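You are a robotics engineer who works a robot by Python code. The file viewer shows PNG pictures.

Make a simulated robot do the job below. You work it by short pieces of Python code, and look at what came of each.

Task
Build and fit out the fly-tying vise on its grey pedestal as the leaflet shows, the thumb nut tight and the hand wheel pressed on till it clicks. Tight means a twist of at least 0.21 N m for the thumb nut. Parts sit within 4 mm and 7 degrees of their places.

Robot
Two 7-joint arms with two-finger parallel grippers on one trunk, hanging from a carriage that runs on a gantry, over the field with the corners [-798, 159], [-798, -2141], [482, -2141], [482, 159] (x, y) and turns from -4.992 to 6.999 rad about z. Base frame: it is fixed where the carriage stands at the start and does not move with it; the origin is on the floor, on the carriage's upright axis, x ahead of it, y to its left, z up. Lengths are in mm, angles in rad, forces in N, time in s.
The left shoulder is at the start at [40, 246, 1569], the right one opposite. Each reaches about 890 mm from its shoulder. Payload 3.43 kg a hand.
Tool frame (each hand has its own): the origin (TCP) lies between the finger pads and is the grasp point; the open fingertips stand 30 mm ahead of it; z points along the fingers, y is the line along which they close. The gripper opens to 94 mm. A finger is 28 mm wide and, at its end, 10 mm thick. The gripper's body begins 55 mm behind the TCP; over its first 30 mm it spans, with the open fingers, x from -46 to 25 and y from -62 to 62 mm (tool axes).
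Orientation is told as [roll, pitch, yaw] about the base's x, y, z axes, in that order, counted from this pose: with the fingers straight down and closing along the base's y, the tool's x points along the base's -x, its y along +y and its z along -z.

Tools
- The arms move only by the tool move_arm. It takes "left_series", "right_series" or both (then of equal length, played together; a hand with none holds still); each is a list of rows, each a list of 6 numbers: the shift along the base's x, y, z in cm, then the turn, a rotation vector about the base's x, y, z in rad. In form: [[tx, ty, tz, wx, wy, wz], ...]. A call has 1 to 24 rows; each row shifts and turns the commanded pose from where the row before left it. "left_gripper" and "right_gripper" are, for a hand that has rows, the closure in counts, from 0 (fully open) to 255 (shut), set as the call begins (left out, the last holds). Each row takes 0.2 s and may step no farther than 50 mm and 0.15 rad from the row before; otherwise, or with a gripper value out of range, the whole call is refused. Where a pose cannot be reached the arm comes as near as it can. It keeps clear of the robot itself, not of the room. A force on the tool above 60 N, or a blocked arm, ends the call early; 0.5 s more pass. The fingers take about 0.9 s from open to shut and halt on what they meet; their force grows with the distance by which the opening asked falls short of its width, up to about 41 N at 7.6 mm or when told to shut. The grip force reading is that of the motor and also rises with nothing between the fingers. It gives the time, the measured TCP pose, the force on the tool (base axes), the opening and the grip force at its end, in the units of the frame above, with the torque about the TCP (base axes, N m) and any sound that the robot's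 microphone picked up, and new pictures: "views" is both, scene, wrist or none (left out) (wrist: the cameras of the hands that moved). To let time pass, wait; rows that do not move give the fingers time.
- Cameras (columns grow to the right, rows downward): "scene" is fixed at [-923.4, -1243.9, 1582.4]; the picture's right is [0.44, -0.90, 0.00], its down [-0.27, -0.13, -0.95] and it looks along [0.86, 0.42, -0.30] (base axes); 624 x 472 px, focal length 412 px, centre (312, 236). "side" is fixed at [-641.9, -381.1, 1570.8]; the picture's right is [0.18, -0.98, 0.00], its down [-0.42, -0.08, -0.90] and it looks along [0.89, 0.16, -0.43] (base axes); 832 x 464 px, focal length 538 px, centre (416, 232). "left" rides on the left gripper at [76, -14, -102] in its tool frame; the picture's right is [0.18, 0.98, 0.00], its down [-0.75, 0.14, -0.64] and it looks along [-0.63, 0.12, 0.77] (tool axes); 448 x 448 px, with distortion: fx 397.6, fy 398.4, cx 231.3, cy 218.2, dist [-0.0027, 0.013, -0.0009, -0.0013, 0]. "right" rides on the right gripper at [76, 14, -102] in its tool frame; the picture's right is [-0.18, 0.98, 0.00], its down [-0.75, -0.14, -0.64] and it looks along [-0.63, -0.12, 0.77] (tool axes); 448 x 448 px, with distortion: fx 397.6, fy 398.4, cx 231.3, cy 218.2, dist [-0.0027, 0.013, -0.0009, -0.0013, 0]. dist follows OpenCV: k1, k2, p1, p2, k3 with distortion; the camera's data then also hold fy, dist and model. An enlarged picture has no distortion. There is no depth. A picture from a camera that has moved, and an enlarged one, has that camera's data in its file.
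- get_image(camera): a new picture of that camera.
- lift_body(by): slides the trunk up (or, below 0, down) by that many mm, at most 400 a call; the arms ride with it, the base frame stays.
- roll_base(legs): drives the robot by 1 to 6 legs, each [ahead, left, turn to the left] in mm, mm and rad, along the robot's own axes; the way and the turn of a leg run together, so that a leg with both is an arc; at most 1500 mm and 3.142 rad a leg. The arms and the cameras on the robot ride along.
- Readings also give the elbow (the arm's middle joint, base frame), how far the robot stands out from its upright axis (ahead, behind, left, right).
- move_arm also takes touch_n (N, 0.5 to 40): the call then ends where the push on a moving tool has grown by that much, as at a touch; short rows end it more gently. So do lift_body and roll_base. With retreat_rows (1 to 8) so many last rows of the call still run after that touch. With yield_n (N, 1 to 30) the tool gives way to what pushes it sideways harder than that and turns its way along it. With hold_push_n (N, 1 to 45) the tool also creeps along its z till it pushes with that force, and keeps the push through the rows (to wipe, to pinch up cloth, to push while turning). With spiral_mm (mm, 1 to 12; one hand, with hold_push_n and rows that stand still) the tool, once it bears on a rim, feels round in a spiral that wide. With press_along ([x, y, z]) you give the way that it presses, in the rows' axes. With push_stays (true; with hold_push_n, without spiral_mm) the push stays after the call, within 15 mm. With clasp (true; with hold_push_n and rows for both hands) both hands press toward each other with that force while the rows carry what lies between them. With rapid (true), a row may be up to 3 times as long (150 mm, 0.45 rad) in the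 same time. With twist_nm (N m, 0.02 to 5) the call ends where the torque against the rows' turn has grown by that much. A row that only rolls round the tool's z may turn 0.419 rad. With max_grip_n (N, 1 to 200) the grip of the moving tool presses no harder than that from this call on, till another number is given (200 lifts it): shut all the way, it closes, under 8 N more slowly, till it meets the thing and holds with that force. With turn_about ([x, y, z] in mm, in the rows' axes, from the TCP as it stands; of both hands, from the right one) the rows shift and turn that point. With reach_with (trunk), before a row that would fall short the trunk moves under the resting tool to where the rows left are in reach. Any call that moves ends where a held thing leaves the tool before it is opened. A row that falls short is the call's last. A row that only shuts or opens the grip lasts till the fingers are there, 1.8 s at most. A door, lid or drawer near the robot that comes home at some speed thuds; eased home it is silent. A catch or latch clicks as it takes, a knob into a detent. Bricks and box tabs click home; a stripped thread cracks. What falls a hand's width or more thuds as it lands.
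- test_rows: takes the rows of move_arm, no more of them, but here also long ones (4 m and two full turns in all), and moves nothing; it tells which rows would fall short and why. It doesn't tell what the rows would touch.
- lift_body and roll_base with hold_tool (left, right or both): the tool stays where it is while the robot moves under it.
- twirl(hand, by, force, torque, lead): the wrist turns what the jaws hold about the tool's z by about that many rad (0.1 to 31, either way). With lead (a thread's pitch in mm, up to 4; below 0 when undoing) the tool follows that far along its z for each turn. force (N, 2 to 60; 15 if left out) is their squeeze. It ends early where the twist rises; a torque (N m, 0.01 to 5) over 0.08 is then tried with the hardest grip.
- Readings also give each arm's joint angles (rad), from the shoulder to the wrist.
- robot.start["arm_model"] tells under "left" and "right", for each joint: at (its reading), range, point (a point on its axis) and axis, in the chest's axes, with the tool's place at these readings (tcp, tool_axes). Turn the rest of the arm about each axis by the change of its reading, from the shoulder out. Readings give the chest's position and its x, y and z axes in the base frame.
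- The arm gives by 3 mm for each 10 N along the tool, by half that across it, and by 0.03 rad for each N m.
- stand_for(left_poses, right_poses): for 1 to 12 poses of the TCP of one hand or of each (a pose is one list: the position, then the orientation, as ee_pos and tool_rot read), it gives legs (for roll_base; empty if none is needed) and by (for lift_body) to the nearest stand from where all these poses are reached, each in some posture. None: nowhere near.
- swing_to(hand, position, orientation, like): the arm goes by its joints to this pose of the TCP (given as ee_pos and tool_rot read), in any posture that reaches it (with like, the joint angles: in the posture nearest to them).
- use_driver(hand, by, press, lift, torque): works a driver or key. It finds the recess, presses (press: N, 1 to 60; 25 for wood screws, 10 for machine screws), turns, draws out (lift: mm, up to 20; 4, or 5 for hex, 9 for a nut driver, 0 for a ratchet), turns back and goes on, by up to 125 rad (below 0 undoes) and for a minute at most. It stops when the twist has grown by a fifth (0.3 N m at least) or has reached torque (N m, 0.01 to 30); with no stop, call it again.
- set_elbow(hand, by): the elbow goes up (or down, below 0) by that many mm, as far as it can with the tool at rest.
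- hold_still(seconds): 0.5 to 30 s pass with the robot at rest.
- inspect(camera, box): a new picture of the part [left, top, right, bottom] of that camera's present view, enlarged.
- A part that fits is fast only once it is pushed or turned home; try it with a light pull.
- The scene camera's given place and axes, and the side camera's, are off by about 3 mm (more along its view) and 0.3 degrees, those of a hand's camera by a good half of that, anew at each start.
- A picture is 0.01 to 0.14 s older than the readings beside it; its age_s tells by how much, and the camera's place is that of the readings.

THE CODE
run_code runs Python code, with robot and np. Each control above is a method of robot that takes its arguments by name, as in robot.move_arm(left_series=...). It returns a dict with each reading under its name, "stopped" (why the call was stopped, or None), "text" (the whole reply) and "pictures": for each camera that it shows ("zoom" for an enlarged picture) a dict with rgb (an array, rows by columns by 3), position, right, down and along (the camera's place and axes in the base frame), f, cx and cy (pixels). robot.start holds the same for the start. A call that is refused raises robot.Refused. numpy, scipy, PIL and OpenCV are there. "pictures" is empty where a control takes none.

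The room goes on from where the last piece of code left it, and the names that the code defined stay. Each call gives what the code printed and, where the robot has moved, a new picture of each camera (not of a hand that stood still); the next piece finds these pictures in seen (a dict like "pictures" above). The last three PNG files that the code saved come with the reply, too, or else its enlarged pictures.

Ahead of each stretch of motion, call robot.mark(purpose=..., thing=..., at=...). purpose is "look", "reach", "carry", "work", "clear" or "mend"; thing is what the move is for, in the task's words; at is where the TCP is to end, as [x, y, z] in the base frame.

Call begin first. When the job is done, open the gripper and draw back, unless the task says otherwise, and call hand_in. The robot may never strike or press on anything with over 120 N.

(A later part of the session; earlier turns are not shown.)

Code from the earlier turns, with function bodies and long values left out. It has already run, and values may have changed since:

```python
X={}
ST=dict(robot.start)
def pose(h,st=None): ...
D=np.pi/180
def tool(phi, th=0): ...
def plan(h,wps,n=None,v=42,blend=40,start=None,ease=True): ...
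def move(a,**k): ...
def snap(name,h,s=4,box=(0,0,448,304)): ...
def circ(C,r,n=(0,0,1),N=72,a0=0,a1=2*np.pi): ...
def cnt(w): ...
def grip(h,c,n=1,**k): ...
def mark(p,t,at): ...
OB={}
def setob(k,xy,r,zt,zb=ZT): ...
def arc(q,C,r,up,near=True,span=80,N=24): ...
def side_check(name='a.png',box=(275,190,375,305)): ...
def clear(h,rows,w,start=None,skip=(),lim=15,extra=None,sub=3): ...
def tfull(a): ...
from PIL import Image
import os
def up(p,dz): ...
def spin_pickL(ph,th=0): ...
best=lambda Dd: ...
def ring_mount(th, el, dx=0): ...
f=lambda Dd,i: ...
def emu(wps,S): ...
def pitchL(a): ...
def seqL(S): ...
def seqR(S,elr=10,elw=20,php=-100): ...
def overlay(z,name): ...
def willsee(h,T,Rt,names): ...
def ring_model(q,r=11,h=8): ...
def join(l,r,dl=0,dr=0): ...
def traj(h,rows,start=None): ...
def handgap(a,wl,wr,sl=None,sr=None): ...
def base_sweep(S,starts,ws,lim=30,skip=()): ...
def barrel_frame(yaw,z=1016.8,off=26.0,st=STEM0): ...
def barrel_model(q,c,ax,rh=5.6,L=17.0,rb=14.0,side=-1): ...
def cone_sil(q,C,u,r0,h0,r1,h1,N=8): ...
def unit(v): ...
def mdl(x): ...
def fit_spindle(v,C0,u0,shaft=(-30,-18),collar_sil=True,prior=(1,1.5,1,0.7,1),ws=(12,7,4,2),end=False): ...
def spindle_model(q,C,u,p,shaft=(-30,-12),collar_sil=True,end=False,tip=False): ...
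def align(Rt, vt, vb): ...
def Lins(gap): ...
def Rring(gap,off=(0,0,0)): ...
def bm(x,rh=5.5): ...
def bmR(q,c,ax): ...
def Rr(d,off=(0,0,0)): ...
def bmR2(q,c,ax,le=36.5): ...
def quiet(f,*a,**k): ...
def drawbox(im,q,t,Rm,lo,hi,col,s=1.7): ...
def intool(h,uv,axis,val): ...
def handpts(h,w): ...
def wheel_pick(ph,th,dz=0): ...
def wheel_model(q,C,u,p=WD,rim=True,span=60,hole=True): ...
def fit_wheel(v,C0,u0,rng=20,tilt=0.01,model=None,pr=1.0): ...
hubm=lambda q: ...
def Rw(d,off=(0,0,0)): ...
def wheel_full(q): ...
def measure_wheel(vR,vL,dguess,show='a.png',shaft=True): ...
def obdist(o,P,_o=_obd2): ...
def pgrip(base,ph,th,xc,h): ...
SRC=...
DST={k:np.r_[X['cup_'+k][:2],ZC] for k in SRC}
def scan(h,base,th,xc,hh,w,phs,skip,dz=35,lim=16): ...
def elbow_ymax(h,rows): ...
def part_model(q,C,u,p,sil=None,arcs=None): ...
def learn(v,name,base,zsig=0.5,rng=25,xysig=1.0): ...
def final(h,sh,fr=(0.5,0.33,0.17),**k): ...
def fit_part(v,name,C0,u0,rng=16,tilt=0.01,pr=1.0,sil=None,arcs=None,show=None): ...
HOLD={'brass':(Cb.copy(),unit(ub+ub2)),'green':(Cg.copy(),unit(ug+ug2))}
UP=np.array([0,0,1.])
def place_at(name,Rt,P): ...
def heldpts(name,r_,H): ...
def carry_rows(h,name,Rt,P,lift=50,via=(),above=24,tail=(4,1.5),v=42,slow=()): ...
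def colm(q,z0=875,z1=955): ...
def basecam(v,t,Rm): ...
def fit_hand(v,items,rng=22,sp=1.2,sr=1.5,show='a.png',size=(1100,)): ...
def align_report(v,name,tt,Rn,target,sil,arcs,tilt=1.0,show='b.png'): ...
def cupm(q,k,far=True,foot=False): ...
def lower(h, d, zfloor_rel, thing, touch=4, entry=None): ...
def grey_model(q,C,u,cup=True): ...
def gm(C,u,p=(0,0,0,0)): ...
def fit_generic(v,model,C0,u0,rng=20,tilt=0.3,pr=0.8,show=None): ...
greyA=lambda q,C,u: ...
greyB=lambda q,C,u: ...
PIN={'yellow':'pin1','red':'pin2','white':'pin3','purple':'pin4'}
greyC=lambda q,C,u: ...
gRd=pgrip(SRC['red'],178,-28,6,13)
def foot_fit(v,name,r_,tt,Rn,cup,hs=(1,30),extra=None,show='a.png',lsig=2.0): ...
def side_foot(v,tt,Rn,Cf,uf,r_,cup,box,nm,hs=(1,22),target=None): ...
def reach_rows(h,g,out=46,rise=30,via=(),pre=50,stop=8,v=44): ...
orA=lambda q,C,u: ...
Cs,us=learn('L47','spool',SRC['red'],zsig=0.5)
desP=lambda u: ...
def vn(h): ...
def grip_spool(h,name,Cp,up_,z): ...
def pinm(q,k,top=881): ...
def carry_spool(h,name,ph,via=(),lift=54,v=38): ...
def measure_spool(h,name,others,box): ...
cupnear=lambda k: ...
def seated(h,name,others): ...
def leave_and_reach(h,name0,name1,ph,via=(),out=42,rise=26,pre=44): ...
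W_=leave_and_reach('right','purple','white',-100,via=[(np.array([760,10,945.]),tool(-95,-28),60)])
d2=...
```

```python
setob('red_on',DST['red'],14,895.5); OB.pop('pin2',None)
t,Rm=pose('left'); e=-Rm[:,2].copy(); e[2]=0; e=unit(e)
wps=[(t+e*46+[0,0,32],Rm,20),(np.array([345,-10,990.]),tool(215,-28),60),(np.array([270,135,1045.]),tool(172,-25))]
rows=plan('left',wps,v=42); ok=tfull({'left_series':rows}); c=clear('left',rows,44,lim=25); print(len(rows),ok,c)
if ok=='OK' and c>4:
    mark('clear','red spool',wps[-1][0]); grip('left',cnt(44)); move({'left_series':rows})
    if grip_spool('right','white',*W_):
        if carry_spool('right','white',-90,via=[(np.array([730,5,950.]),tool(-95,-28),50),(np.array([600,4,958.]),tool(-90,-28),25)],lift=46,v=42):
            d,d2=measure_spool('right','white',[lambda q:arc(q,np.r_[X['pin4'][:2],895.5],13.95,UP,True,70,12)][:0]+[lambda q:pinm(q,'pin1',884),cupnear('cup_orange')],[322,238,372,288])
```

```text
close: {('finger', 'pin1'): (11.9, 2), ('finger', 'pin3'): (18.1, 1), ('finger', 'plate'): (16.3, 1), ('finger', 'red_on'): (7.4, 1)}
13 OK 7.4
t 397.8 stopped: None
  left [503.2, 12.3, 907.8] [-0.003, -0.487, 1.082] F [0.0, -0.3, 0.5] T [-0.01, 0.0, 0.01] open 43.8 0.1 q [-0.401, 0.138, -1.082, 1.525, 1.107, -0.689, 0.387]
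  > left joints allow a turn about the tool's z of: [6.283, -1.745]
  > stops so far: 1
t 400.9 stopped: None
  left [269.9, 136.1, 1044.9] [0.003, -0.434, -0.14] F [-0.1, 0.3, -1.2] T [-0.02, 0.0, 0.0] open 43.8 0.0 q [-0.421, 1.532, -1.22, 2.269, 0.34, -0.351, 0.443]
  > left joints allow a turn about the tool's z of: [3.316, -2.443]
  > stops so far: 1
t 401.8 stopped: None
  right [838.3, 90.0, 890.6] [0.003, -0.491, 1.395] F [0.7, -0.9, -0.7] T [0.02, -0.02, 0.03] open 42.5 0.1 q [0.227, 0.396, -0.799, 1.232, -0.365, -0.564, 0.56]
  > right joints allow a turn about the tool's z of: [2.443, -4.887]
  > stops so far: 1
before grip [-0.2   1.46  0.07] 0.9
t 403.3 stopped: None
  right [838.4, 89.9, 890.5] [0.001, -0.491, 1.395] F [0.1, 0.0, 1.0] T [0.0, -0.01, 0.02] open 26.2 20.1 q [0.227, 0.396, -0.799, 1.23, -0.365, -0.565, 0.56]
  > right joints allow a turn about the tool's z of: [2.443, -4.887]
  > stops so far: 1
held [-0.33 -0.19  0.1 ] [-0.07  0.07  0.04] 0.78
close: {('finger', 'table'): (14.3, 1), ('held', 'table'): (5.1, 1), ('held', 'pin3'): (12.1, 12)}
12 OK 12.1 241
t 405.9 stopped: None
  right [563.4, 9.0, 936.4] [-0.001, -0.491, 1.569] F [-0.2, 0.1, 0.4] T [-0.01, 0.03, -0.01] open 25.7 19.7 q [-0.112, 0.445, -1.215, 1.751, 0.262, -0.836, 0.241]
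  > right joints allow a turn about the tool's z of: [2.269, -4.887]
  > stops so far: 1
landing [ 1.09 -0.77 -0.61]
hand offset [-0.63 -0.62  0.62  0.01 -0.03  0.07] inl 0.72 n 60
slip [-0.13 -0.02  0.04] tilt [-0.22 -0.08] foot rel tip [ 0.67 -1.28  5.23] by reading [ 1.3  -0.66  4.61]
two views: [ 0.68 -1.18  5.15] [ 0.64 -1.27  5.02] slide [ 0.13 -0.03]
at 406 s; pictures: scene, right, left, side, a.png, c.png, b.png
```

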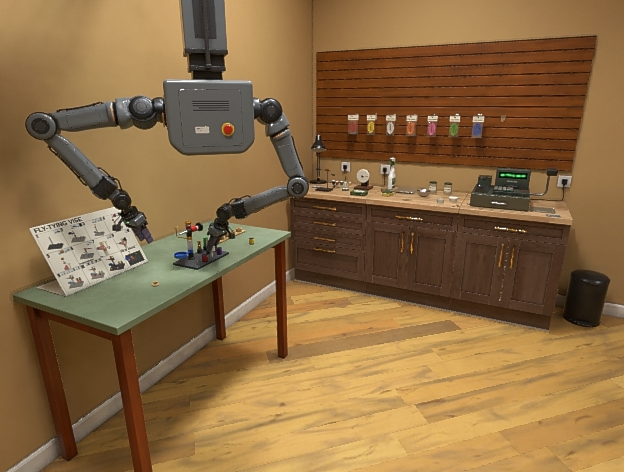

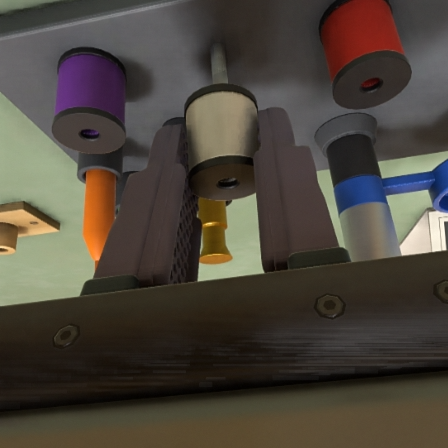

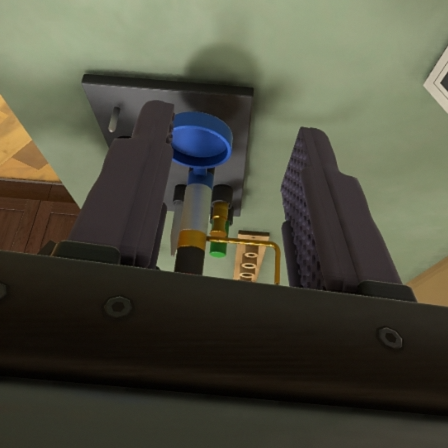

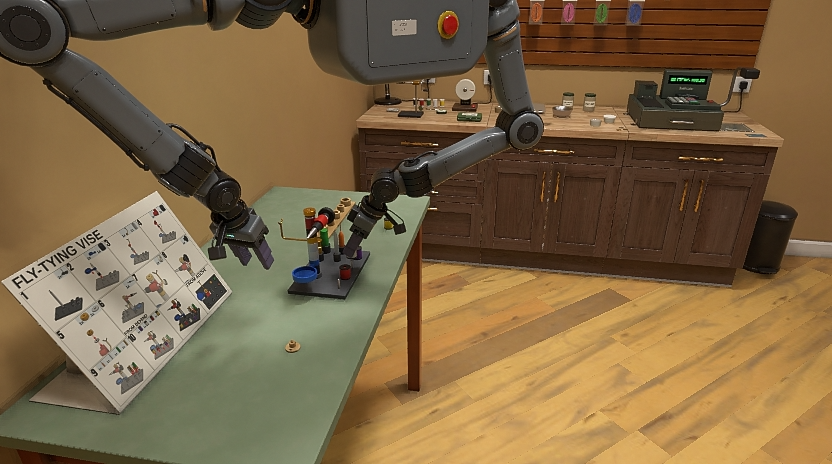

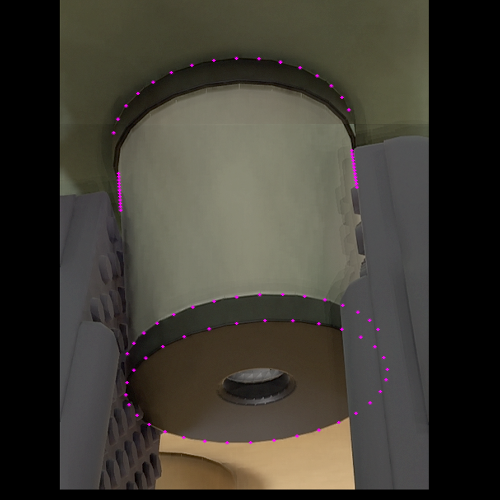

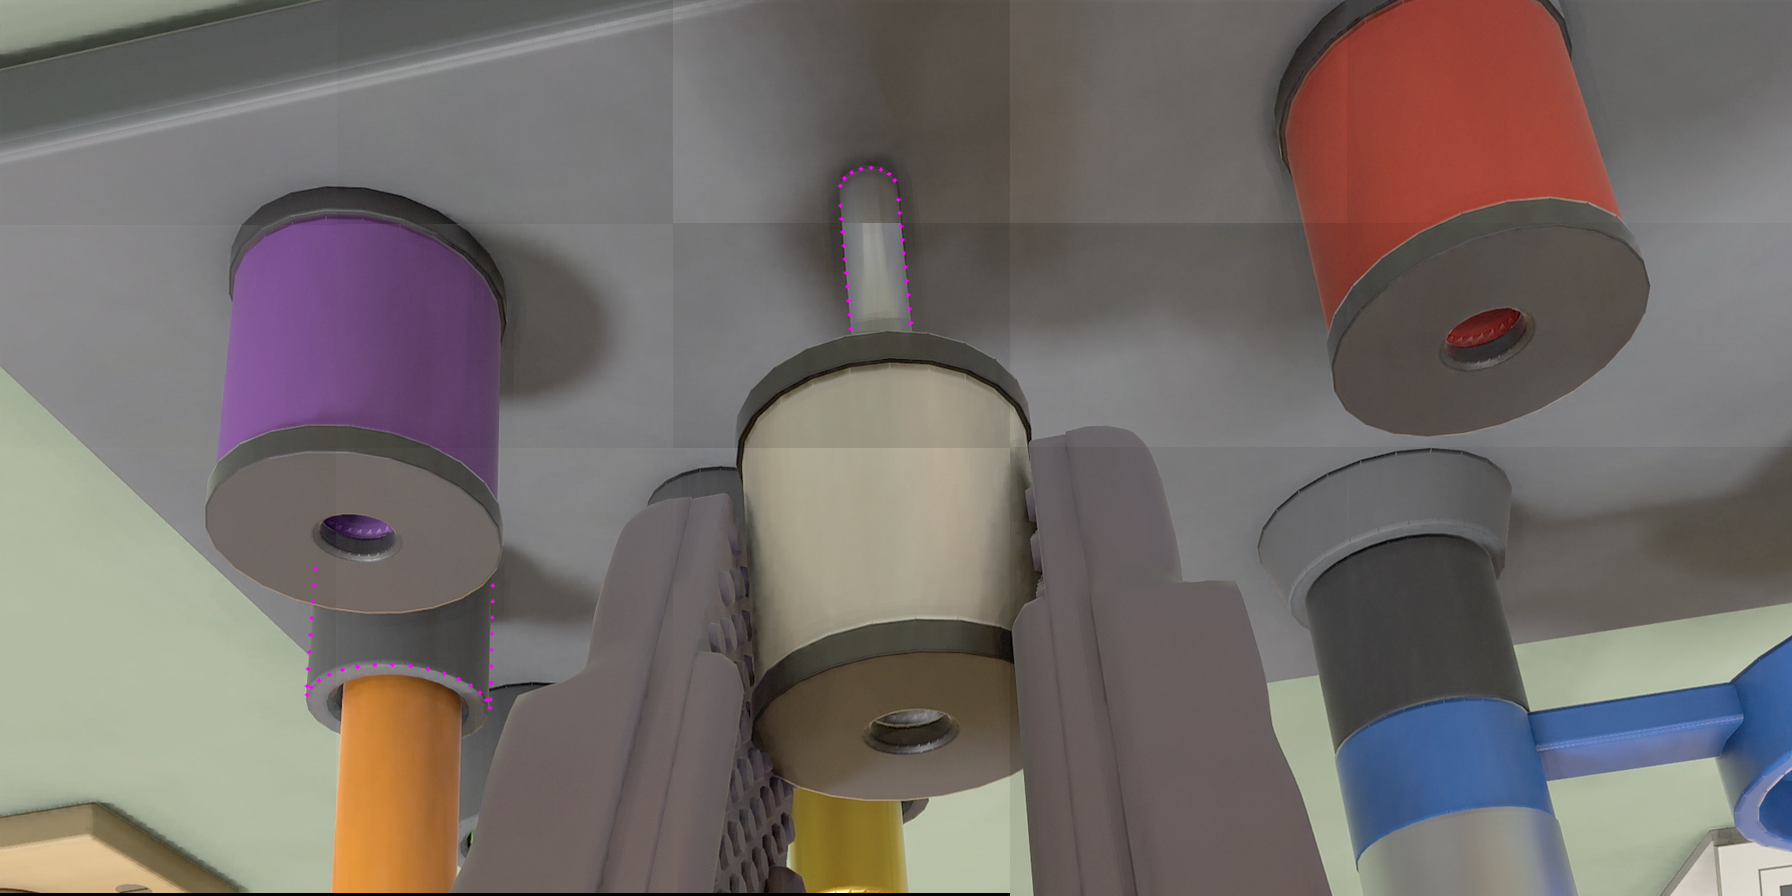

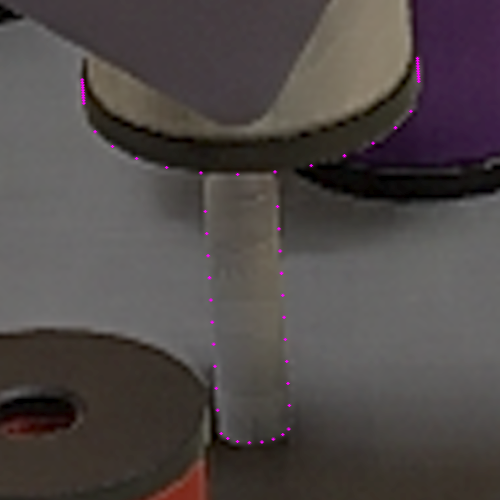

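```python
z0=pose('right')[0][2]; r=lower('right',d2*[0.6,0.6,1],-26.2,'white spool',touch=6)
if d2[2]+pose('right')[0][2]-z0<-23.5:
    seated('right','white',[cupnear('cup_orange'),lambda q:arc(q,np.r_[X['pin4'][:2],895.5],13.95,UP,True,70,12)]); os.replace('c.png','d.png')
    Y_=leave_and_reach('right','white','yellow',-100,via=[(np.array([760,-45,950.]),tool(-95,-28),60)],out=46,rise=36)
    if Y_ is not None and grip_spool('right','yellow',*Y_):
        if carry_spool('right','yellow',-85,via=[(np.array([720,-22,950.]),tool(-95,-28),50),(np.array([490,-8,958.]),tool(-86,-28),25)],lift=46,v=44):
            d,d2=measure_spool('right','yellow',[lambda q:arc(q,np.r_[X['pin2'][:2],895.5],13.95,UP,True,70,12)],[312,252,362,302])
```

```text
t 408.8 stopped: None
  right [561.3, 10.1, 907.3] [-0.001, -0.491, 1.569] F [0.4, -0.3, -0.1] T [-0.01, -0.02, 0.0] open 25.7 19.7 q [-0.093, 0.414, -1.23, 1.639, 0.244, -0.763, 0.274]
  > right joints allow a turn about the tool's z of: [2.269, -4.887]
  > stops so far: 1
went [ -2.1   1.1 -29.1] foot rel rim z -24.0
hand offset [ 1.31  0.14 -0.76  0.   -0.01 -0.  ] inl 0.61 n 33
foot at [562.9  19.3 864.3] pin [562.4  19. ] tilt [-0.34  0.28]
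close: {('finger', 'purple_on'): (10.4, 1), ('finger', 'red_on'): (8.5, 1), ('finger', 'white_on'): (5.9, 1), ('finger', 'yellow'): (6.9, 12)}
13 OK 5.9
t 409.8 stopped: None
  right [561.4, 10.1, 907.3] [-0.001, -0.491, 1.569] F [0.9, 0.5, -0.2] T [0.0, -0.03, 0.0] open 41.6 0.1 q [-0.093, 0.414, -1.23, 1.639, 0.244, -0.764, 0.274]
  > right joints allow a turn about the tool's z of: [2.269, -4.887]
  > stops so far: 1
t 412.7 stopped: None
  right [849.9, -26.9, 897.9] [-0.001, -0.49, 1.402] F [-0.5, -0.1, -0.5] T [-0.02, -0.02, 0.02] open 41.6 0.1 q [0.08, 0.7, -0.846, 1.484, -0.335, -0.466, 0.681]
  > right joints allow a turn about the tool's z of: [3.491, -4.712]
  > stops so far: 1
landing [-0.72 -0.48 -0.67]
yellow at [852.88 -13.27 848.68] [852.79 -14.07 849.2 ] 0.83
t 413.6 stopped: None
  right [852.1, -20.3, 891.3] [-0.001, -0.49, 1.402] F [-0.1, -0.1, -0.1] T [0.03, 0.01, 0.0] open 41.6 0.0 q [0.096, 0.674, -0.852, 1.442, -0.332, -0.454, 0.668]
  > right joints allow a turn about the tool's z of: [3.491, -4.712]
  > stops so far: 1
before grip [ 0.82  0.   -0.71] 0.86
t 415.0 stopped: None
  right [852.3, -20.7, 891.3] [-0.001, -0.49, 1.402] F [-0.1, 1.0, 0.2] T [0.01, -0.02, -0.03] open 27.0 19.9 q [0.094, 0.675, -0.852, 1.442, -0.332, -0.452, 0.668]
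  > right joints allow a turn about the tool's z of: [3.491, -4.712]
  > stops so far: 1
held [ 0.53 -0.17 -0.67] [-0.06  0.15  0.03] 0.8
close: {('finger', 'table'): (15.4, 1), ('held', 'table'): (6.5, 1), ('held', 'purple_on'): (15.8, 7), ('held', 'pin1'): (12.5, 14)}
14 OK 12.5 150
t 418.2 stopped: None
  right [451.1, 10.2, 934.8] [0.005, -0.49, 1.653] F [0.7, 0.4, -0.2] T [0.01, 0.04, 0.01] open 27.0 20.2 q [-0.098, 0.284, -1.47, 1.635, 0.511, -0.85, 0.117]
  > right joints allow a turn about the tool's z of: [2.269, -5.236]
  > stops so far: 1
landing [-2.   -0.5  -1.95]
hand offset [ 0.29 -1.12  1.08 -0.02 -0.02  0.02] inl 0.78 n 40
slip [-0.17 -0.05  0.06] tilt [ 0.14 -0.15] foot rel tip [-1.84 -1.47  4.74] by reading [-2.13 -0.35  3.66]
two views: [-1.82 -0.9   4.3 ] [-2.05 -1.44  3.6 ] slide [ 0.71 -0.22]
at 418 s; pictures: scene, right, side, a.png, c.png, b.png
```

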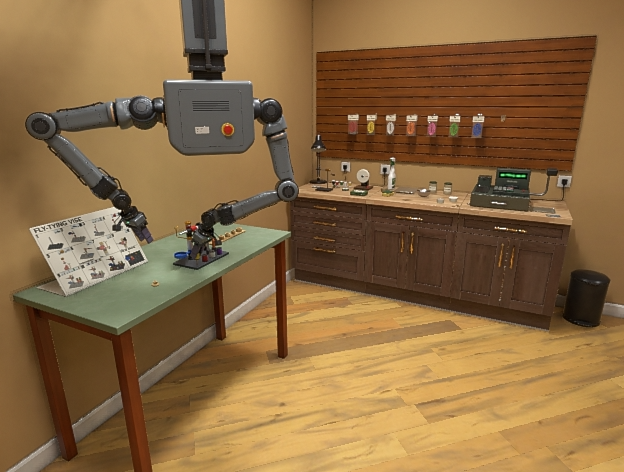

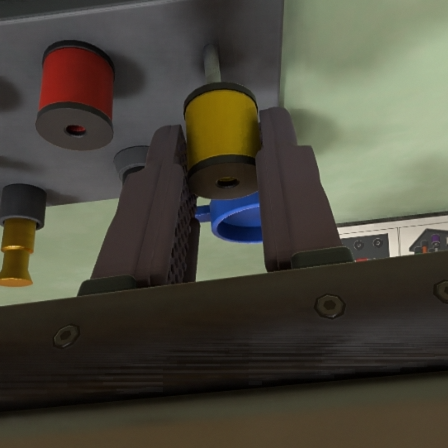

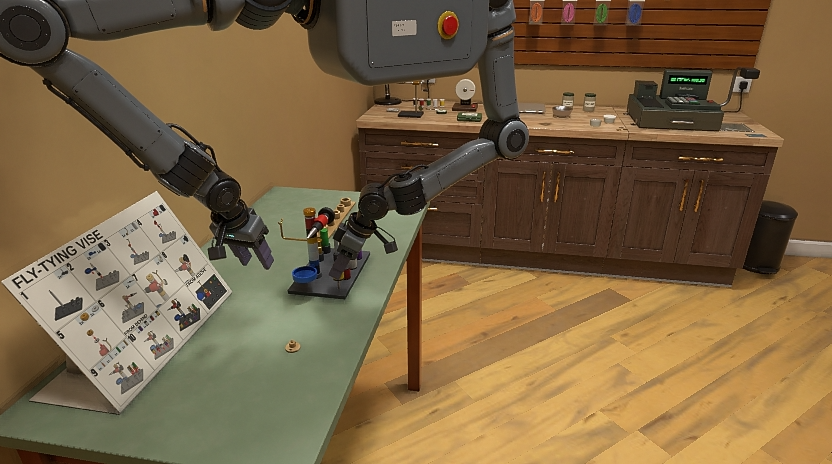

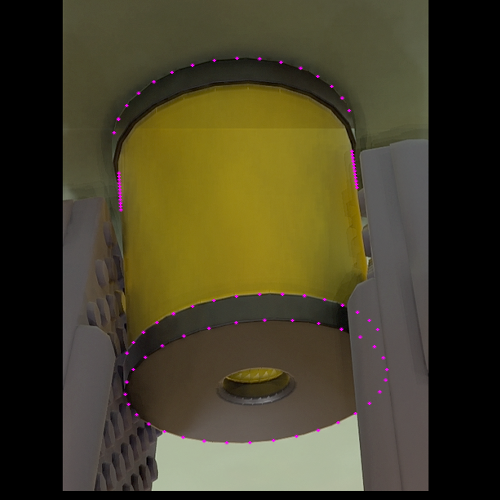

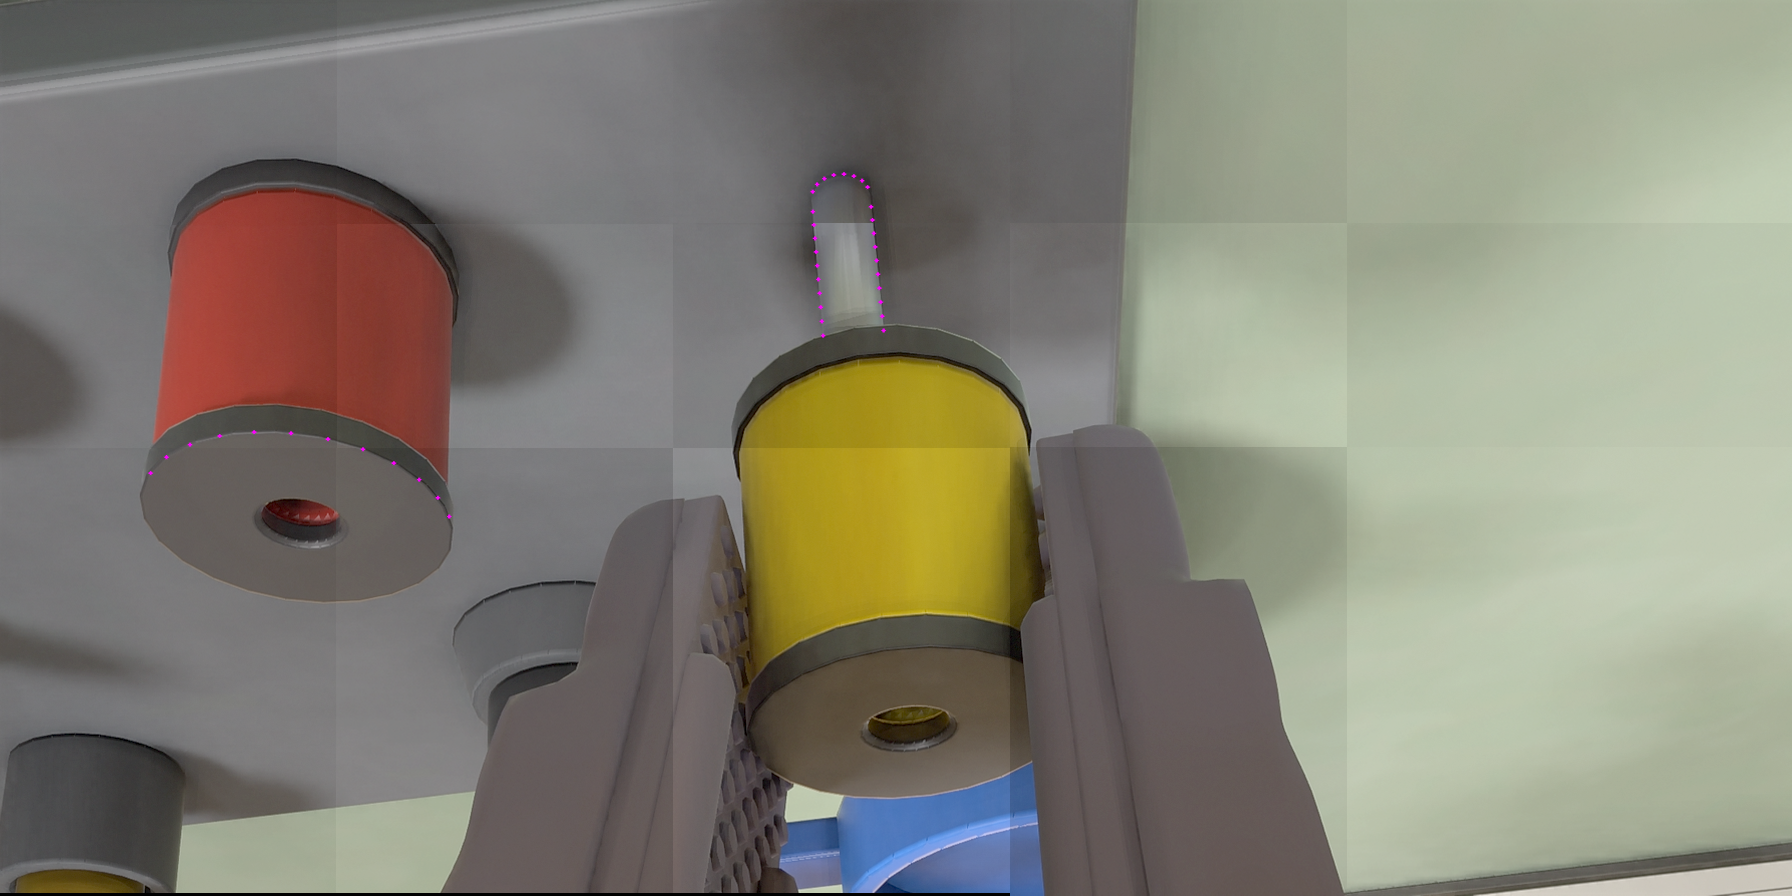

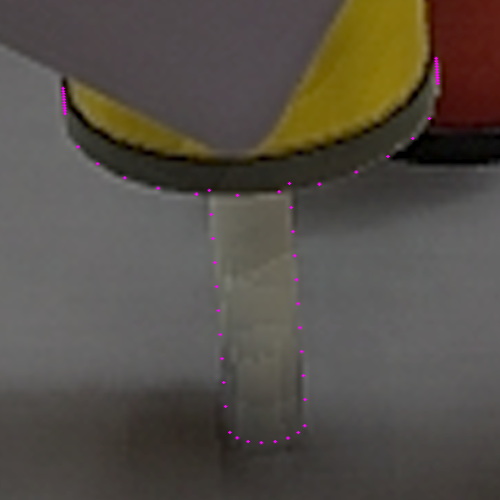

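```python
z0=pose('right')[0][2]; r=lower('right',d2*[0.6,0.6,1]+[0,0,0.4],-26.3,'yellow spool',touch=6)
if d2[2]+pose('right')[0][2]-z0<-23:
    seated('right','yellow',[lambda q:circ(np.r_[X['pin2'][:2],895.5],13.95,UP,24)])
    setob('yellow_on',DST['yellow'],14,895.5); OB.pop('pin1',None)
    t,Rm=pose('right'); e=-Rm[:,2].copy(); e[2]=0; e=unit(e)
    wps=[(t+e*48+[0,0,36],Rm,20),(np.array([610,-160,1050.]),tool(-78,-32))]
    rows=plan('right',wps,v=40); ok=tfull({'right_series':rows}); c=clear('right',rows,44,lim=20); print(len(rows),ok,c)
    if ok=='OK' and c>4:
        mark('clear','yellow spool',wps[-1][0]); grip('right',cnt(44)); move({'right_series':rows})
        q=snap('Rend','right',s=3,box=(0,0,448,298)); Image.fromarray((255*(q['rgb'][::-1,::-1]/255.)**0.7).astype(np.uint8)).save('b.png')
        M=side_check('a.png')
```

```text
t 421.2 stopped: None
  right [452.9, 9.6, 905.0] [0.005, -0.493, 1.653] F [-0.7, 2.5, 0.7] T [0.02, 0.0, 0.0] open 27.0 20.1 q [-0.103, 0.26, -1.44, 1.525, 0.449, -0.768, 0.164]
  > right joints allow a turn about the tool's z of: [2.269, -4.887]
  > stops so far: 1
went [  1.8  -0.6 -29.8] foot rel rim z -25.3
hand offset [ 0.45  0.59  0.45 -0.   -0.01  0.  ] inl 0.92 n 24
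foot at [452.6  18.4 863.6] pin [452.6  18.7] tilt [ 0.15 -0.34]
close: {('finger', 'plate'): (13.5, 1), ('finger', 'red_on'): (8.5, 1), ('finger', 'yellow_on'): (7.5, 1)}
9 OK 7.5
t 422.0 stopped: None
  right [453.6, 10.9, 906.1] [0.006, -0.491, 1.653] F [0.1, -0.1, -0.6] T [-0.01, 0.02, 0.0] open 43.8 0.1 q [-0.103, 0.262, -1.44, 1.527, 0.449, -0.768, 0.164]
  > right joints allow a turn about the tool's z of: [2.269, -4.887]
  > stops so far: 1
t 424.3 stopped: None
  right [609.6, -163.0, 1050.4] [0.001, -0.557, 1.781] F [0.0, -0.1, -0.6] T [-0.05, -0.03, 0.01] open 43.8 0.1 q [-0.096, 1.154, -1.459, 2.316, 0.33, -0.642, 0.258]
  > right joints allow a turn about the tool's z of: [2.793, -3.316]
  > stops so far: 1
corner_nl (np.int64(0), np.int64(0)) 0.97; corner_nr (np.int64(0), np.int64(0)) 0.98; corner_fr (np.int64(0), np.int64(0)) 0.38; pin1 (np.int64(-6), np.int64(-8)) -0.11;
at 424 s; pictures: scene, right, side, c.png, b.png, a.png
```

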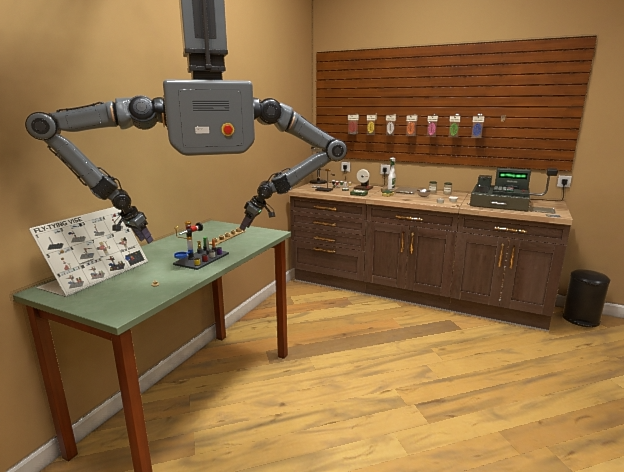

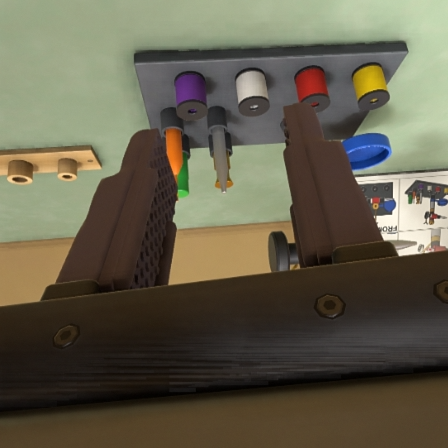

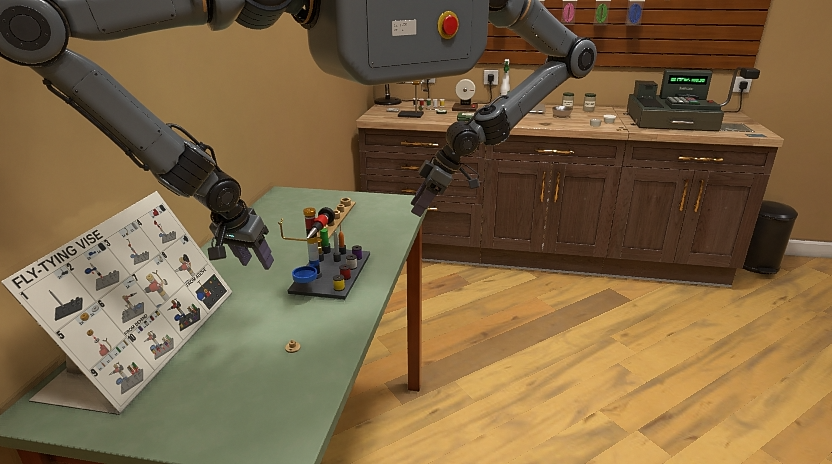

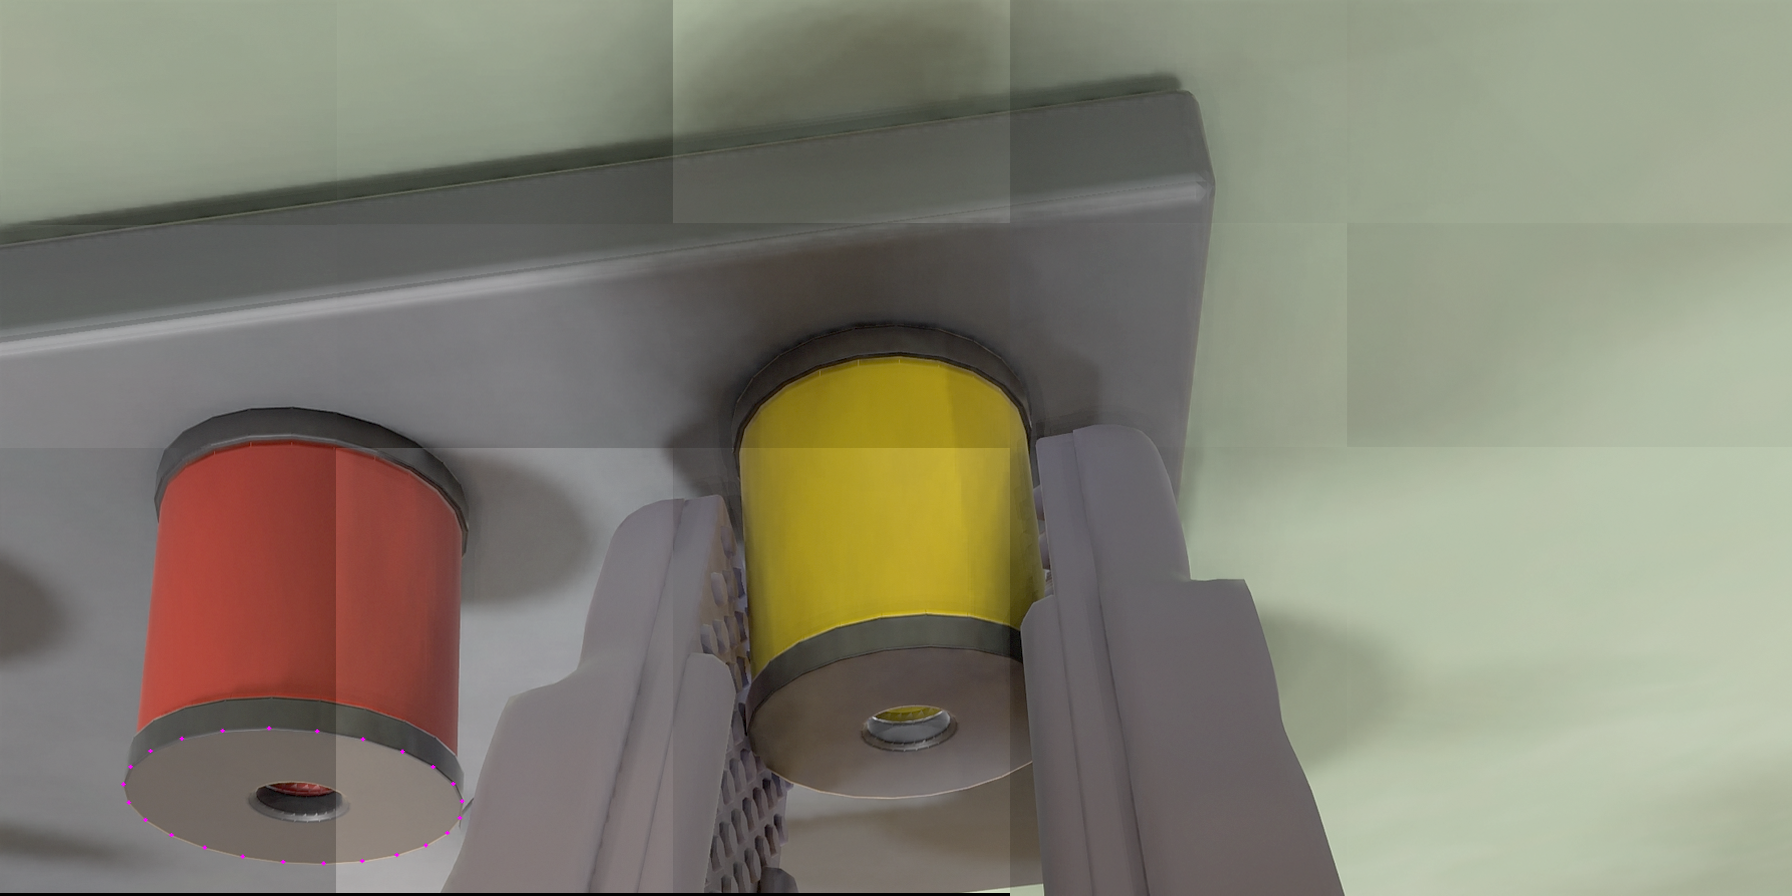

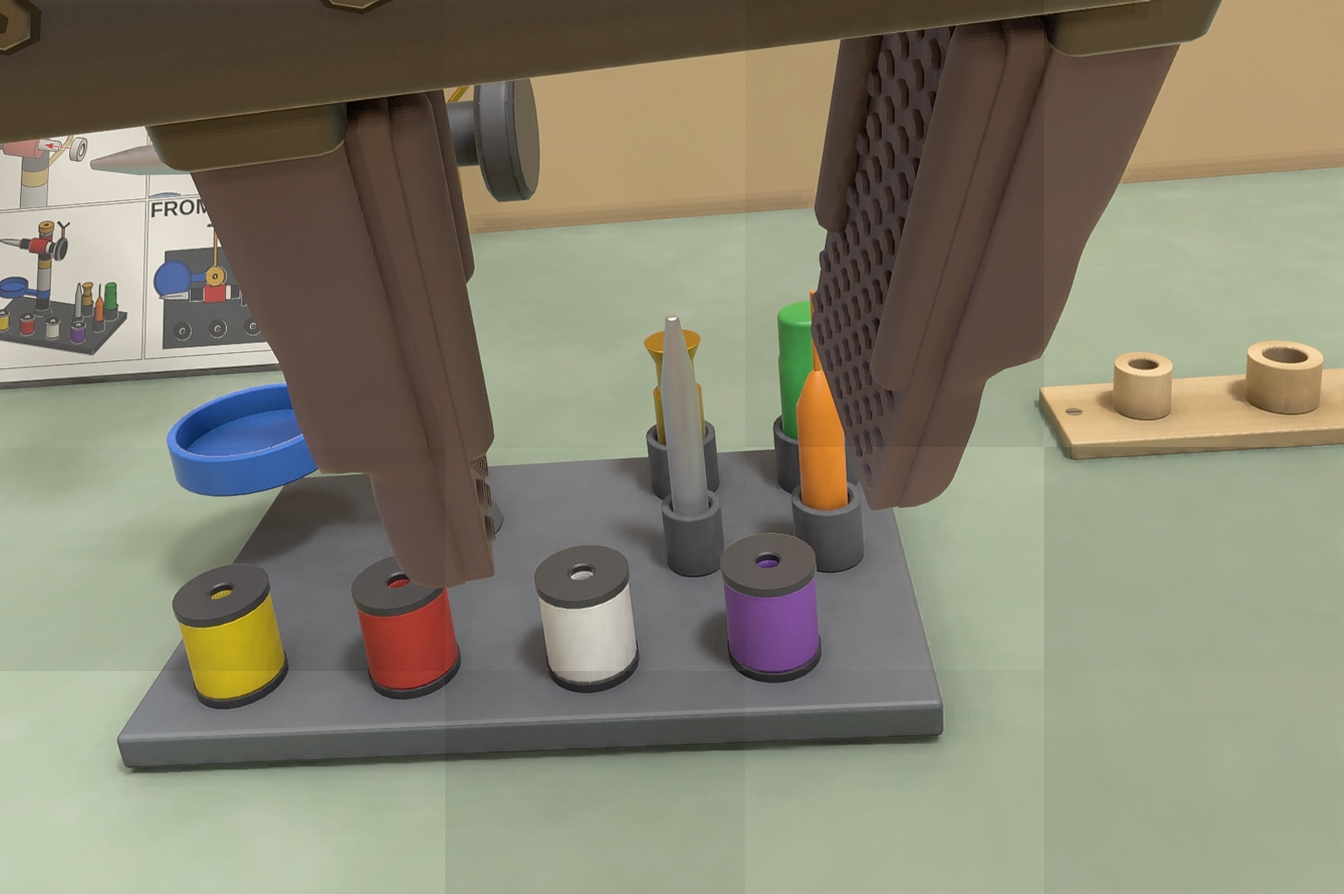

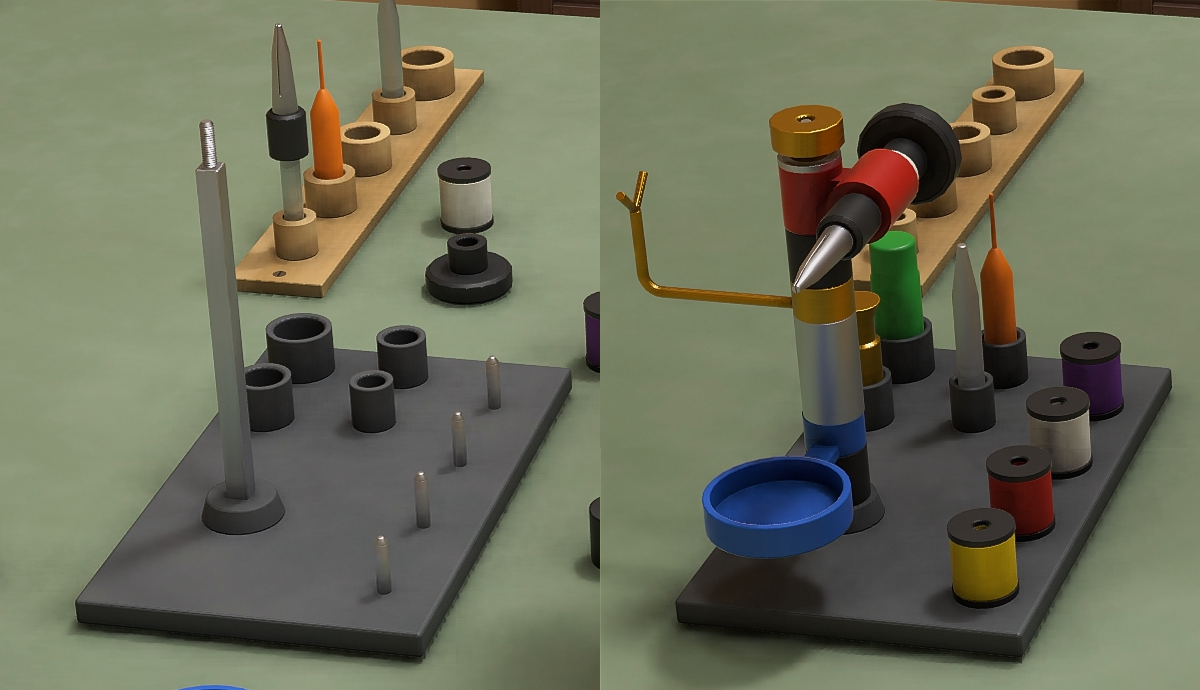

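```python
from PIL import Image
r1 = robot.get_image(camera="side")
r2 = robot.get_image(camera="scene")
Image.fromarray(np.asarray(r1["pictures"]["side"]["rgb"]).astype(np.uint8)).resize((1664,928), Image.LANCZOS).save("final_side.png")
Image.fromarray(np.asarray(r2["pictures"]["scene"]["rgb"]).astype(np.uint8)).resize((1248,944), Image.LANCZOS).save("final_scene.png")
print(r2["text"][:1500])
```

```text
taken
at 424 s; pictures: final_side.png, final_scene.png
```

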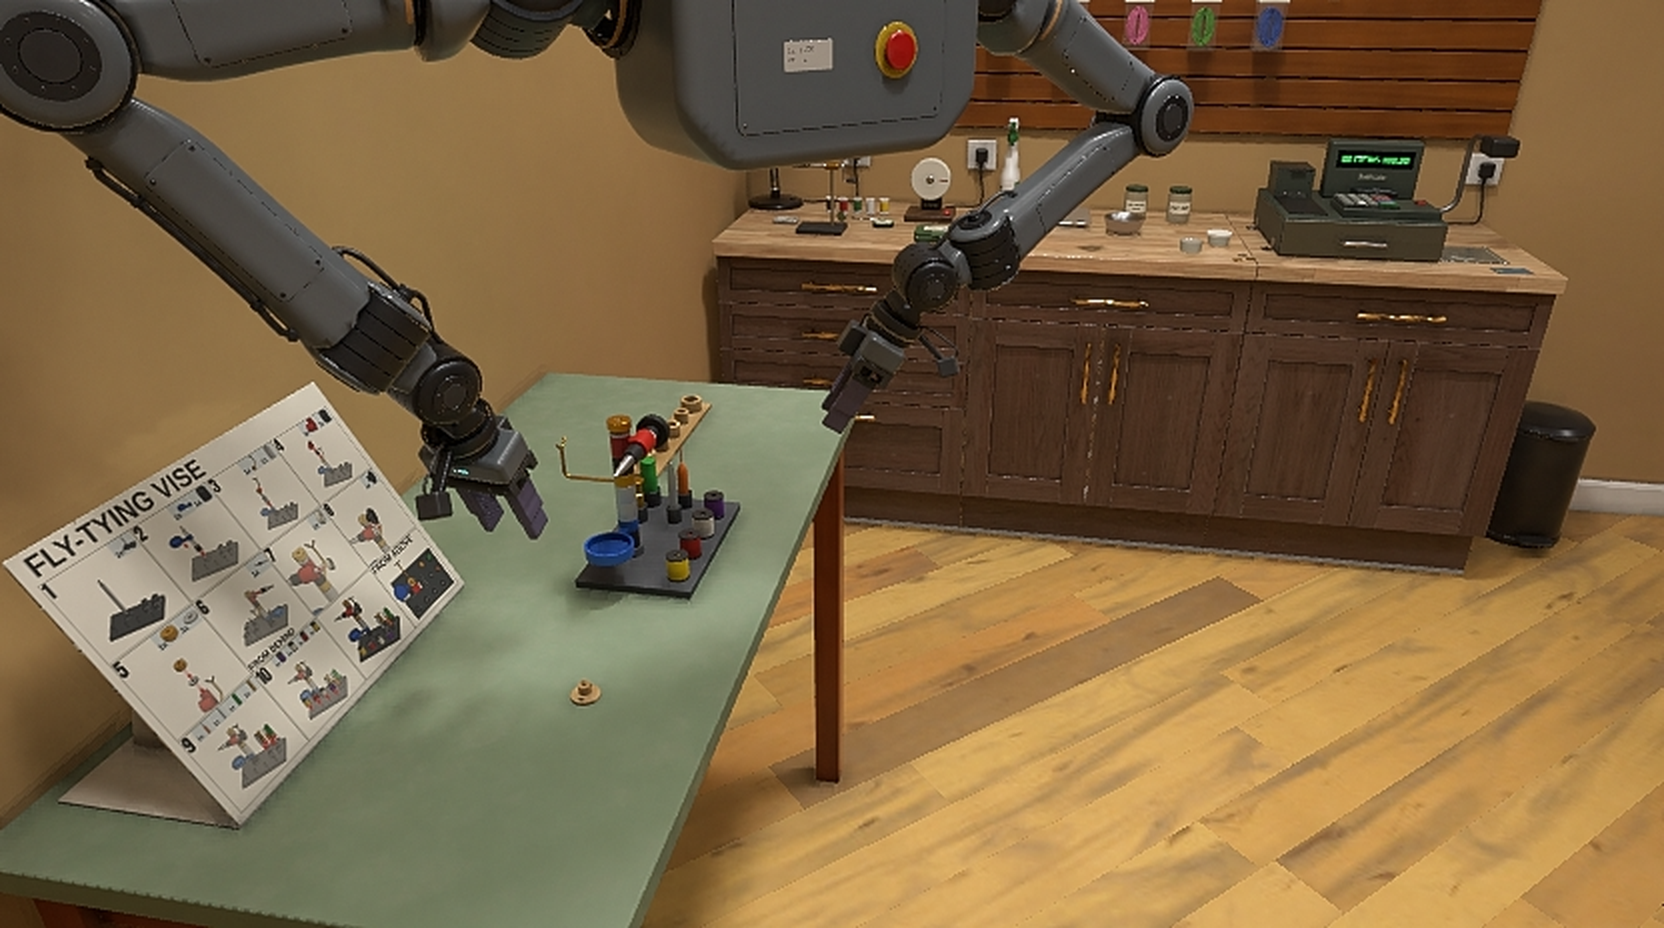

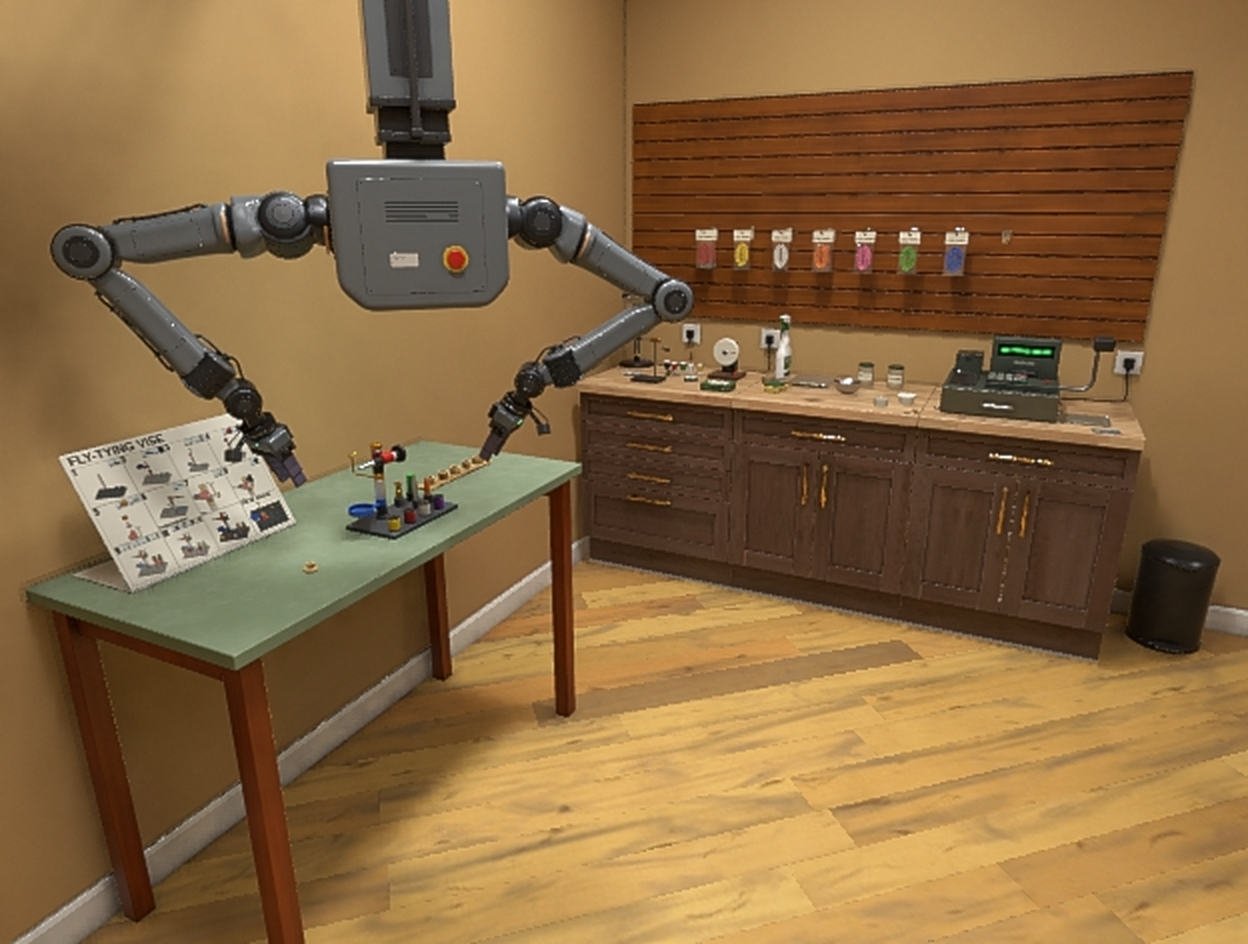

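```python
def _z(box):
    r = robot.inspect(camera="side", box=box)
    return Image.fromarray(np.asarray(r["pictures"]["zoom"]["rgb"]).astype(np.uint8))
a = _z([260,185,390,305]); a.save("final_vise.png")
b = _z([262,326,322,366]); b.save("final_stand.png")
c = _z([0,185,240,420]); c.save("final_leaflet.png")
print(a.size,b.size,c.size)
```

```text
(832, 464) (832, 464) (832, 464)
at 424 s; pictures: final_vise.png, final_stand.png, final_leaflet.png
```

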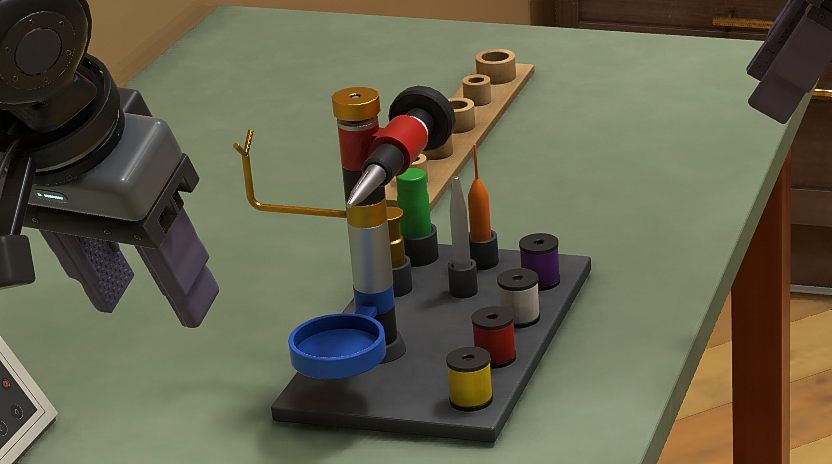

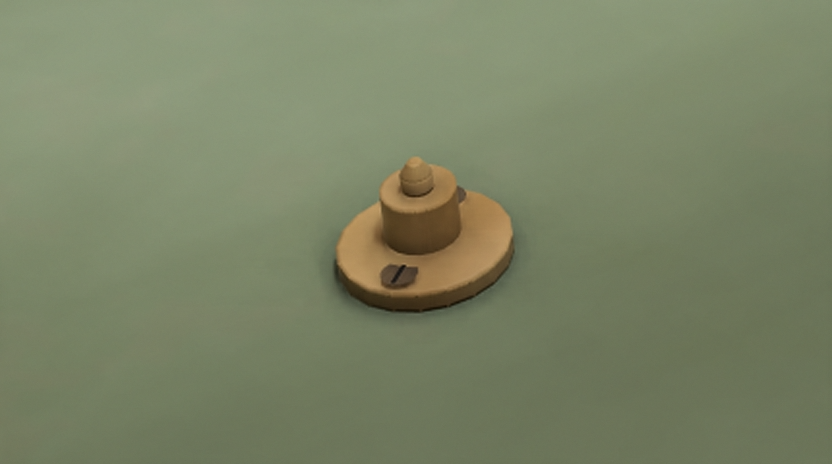

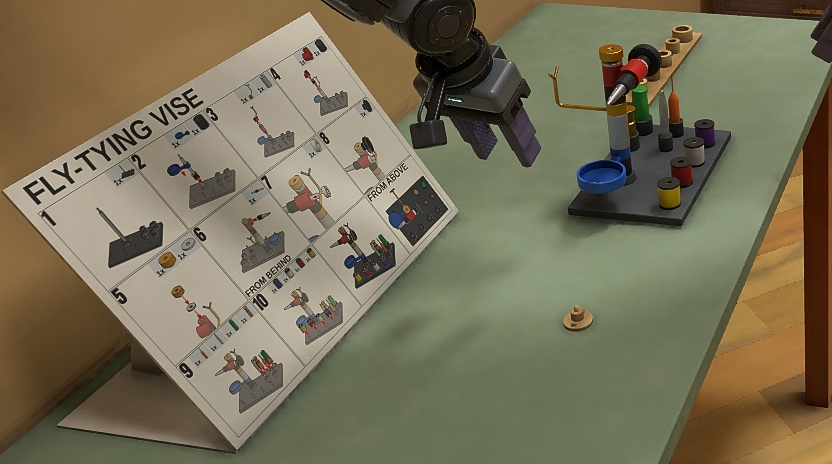

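Request:
hand_in()

```text
Handed in.
```

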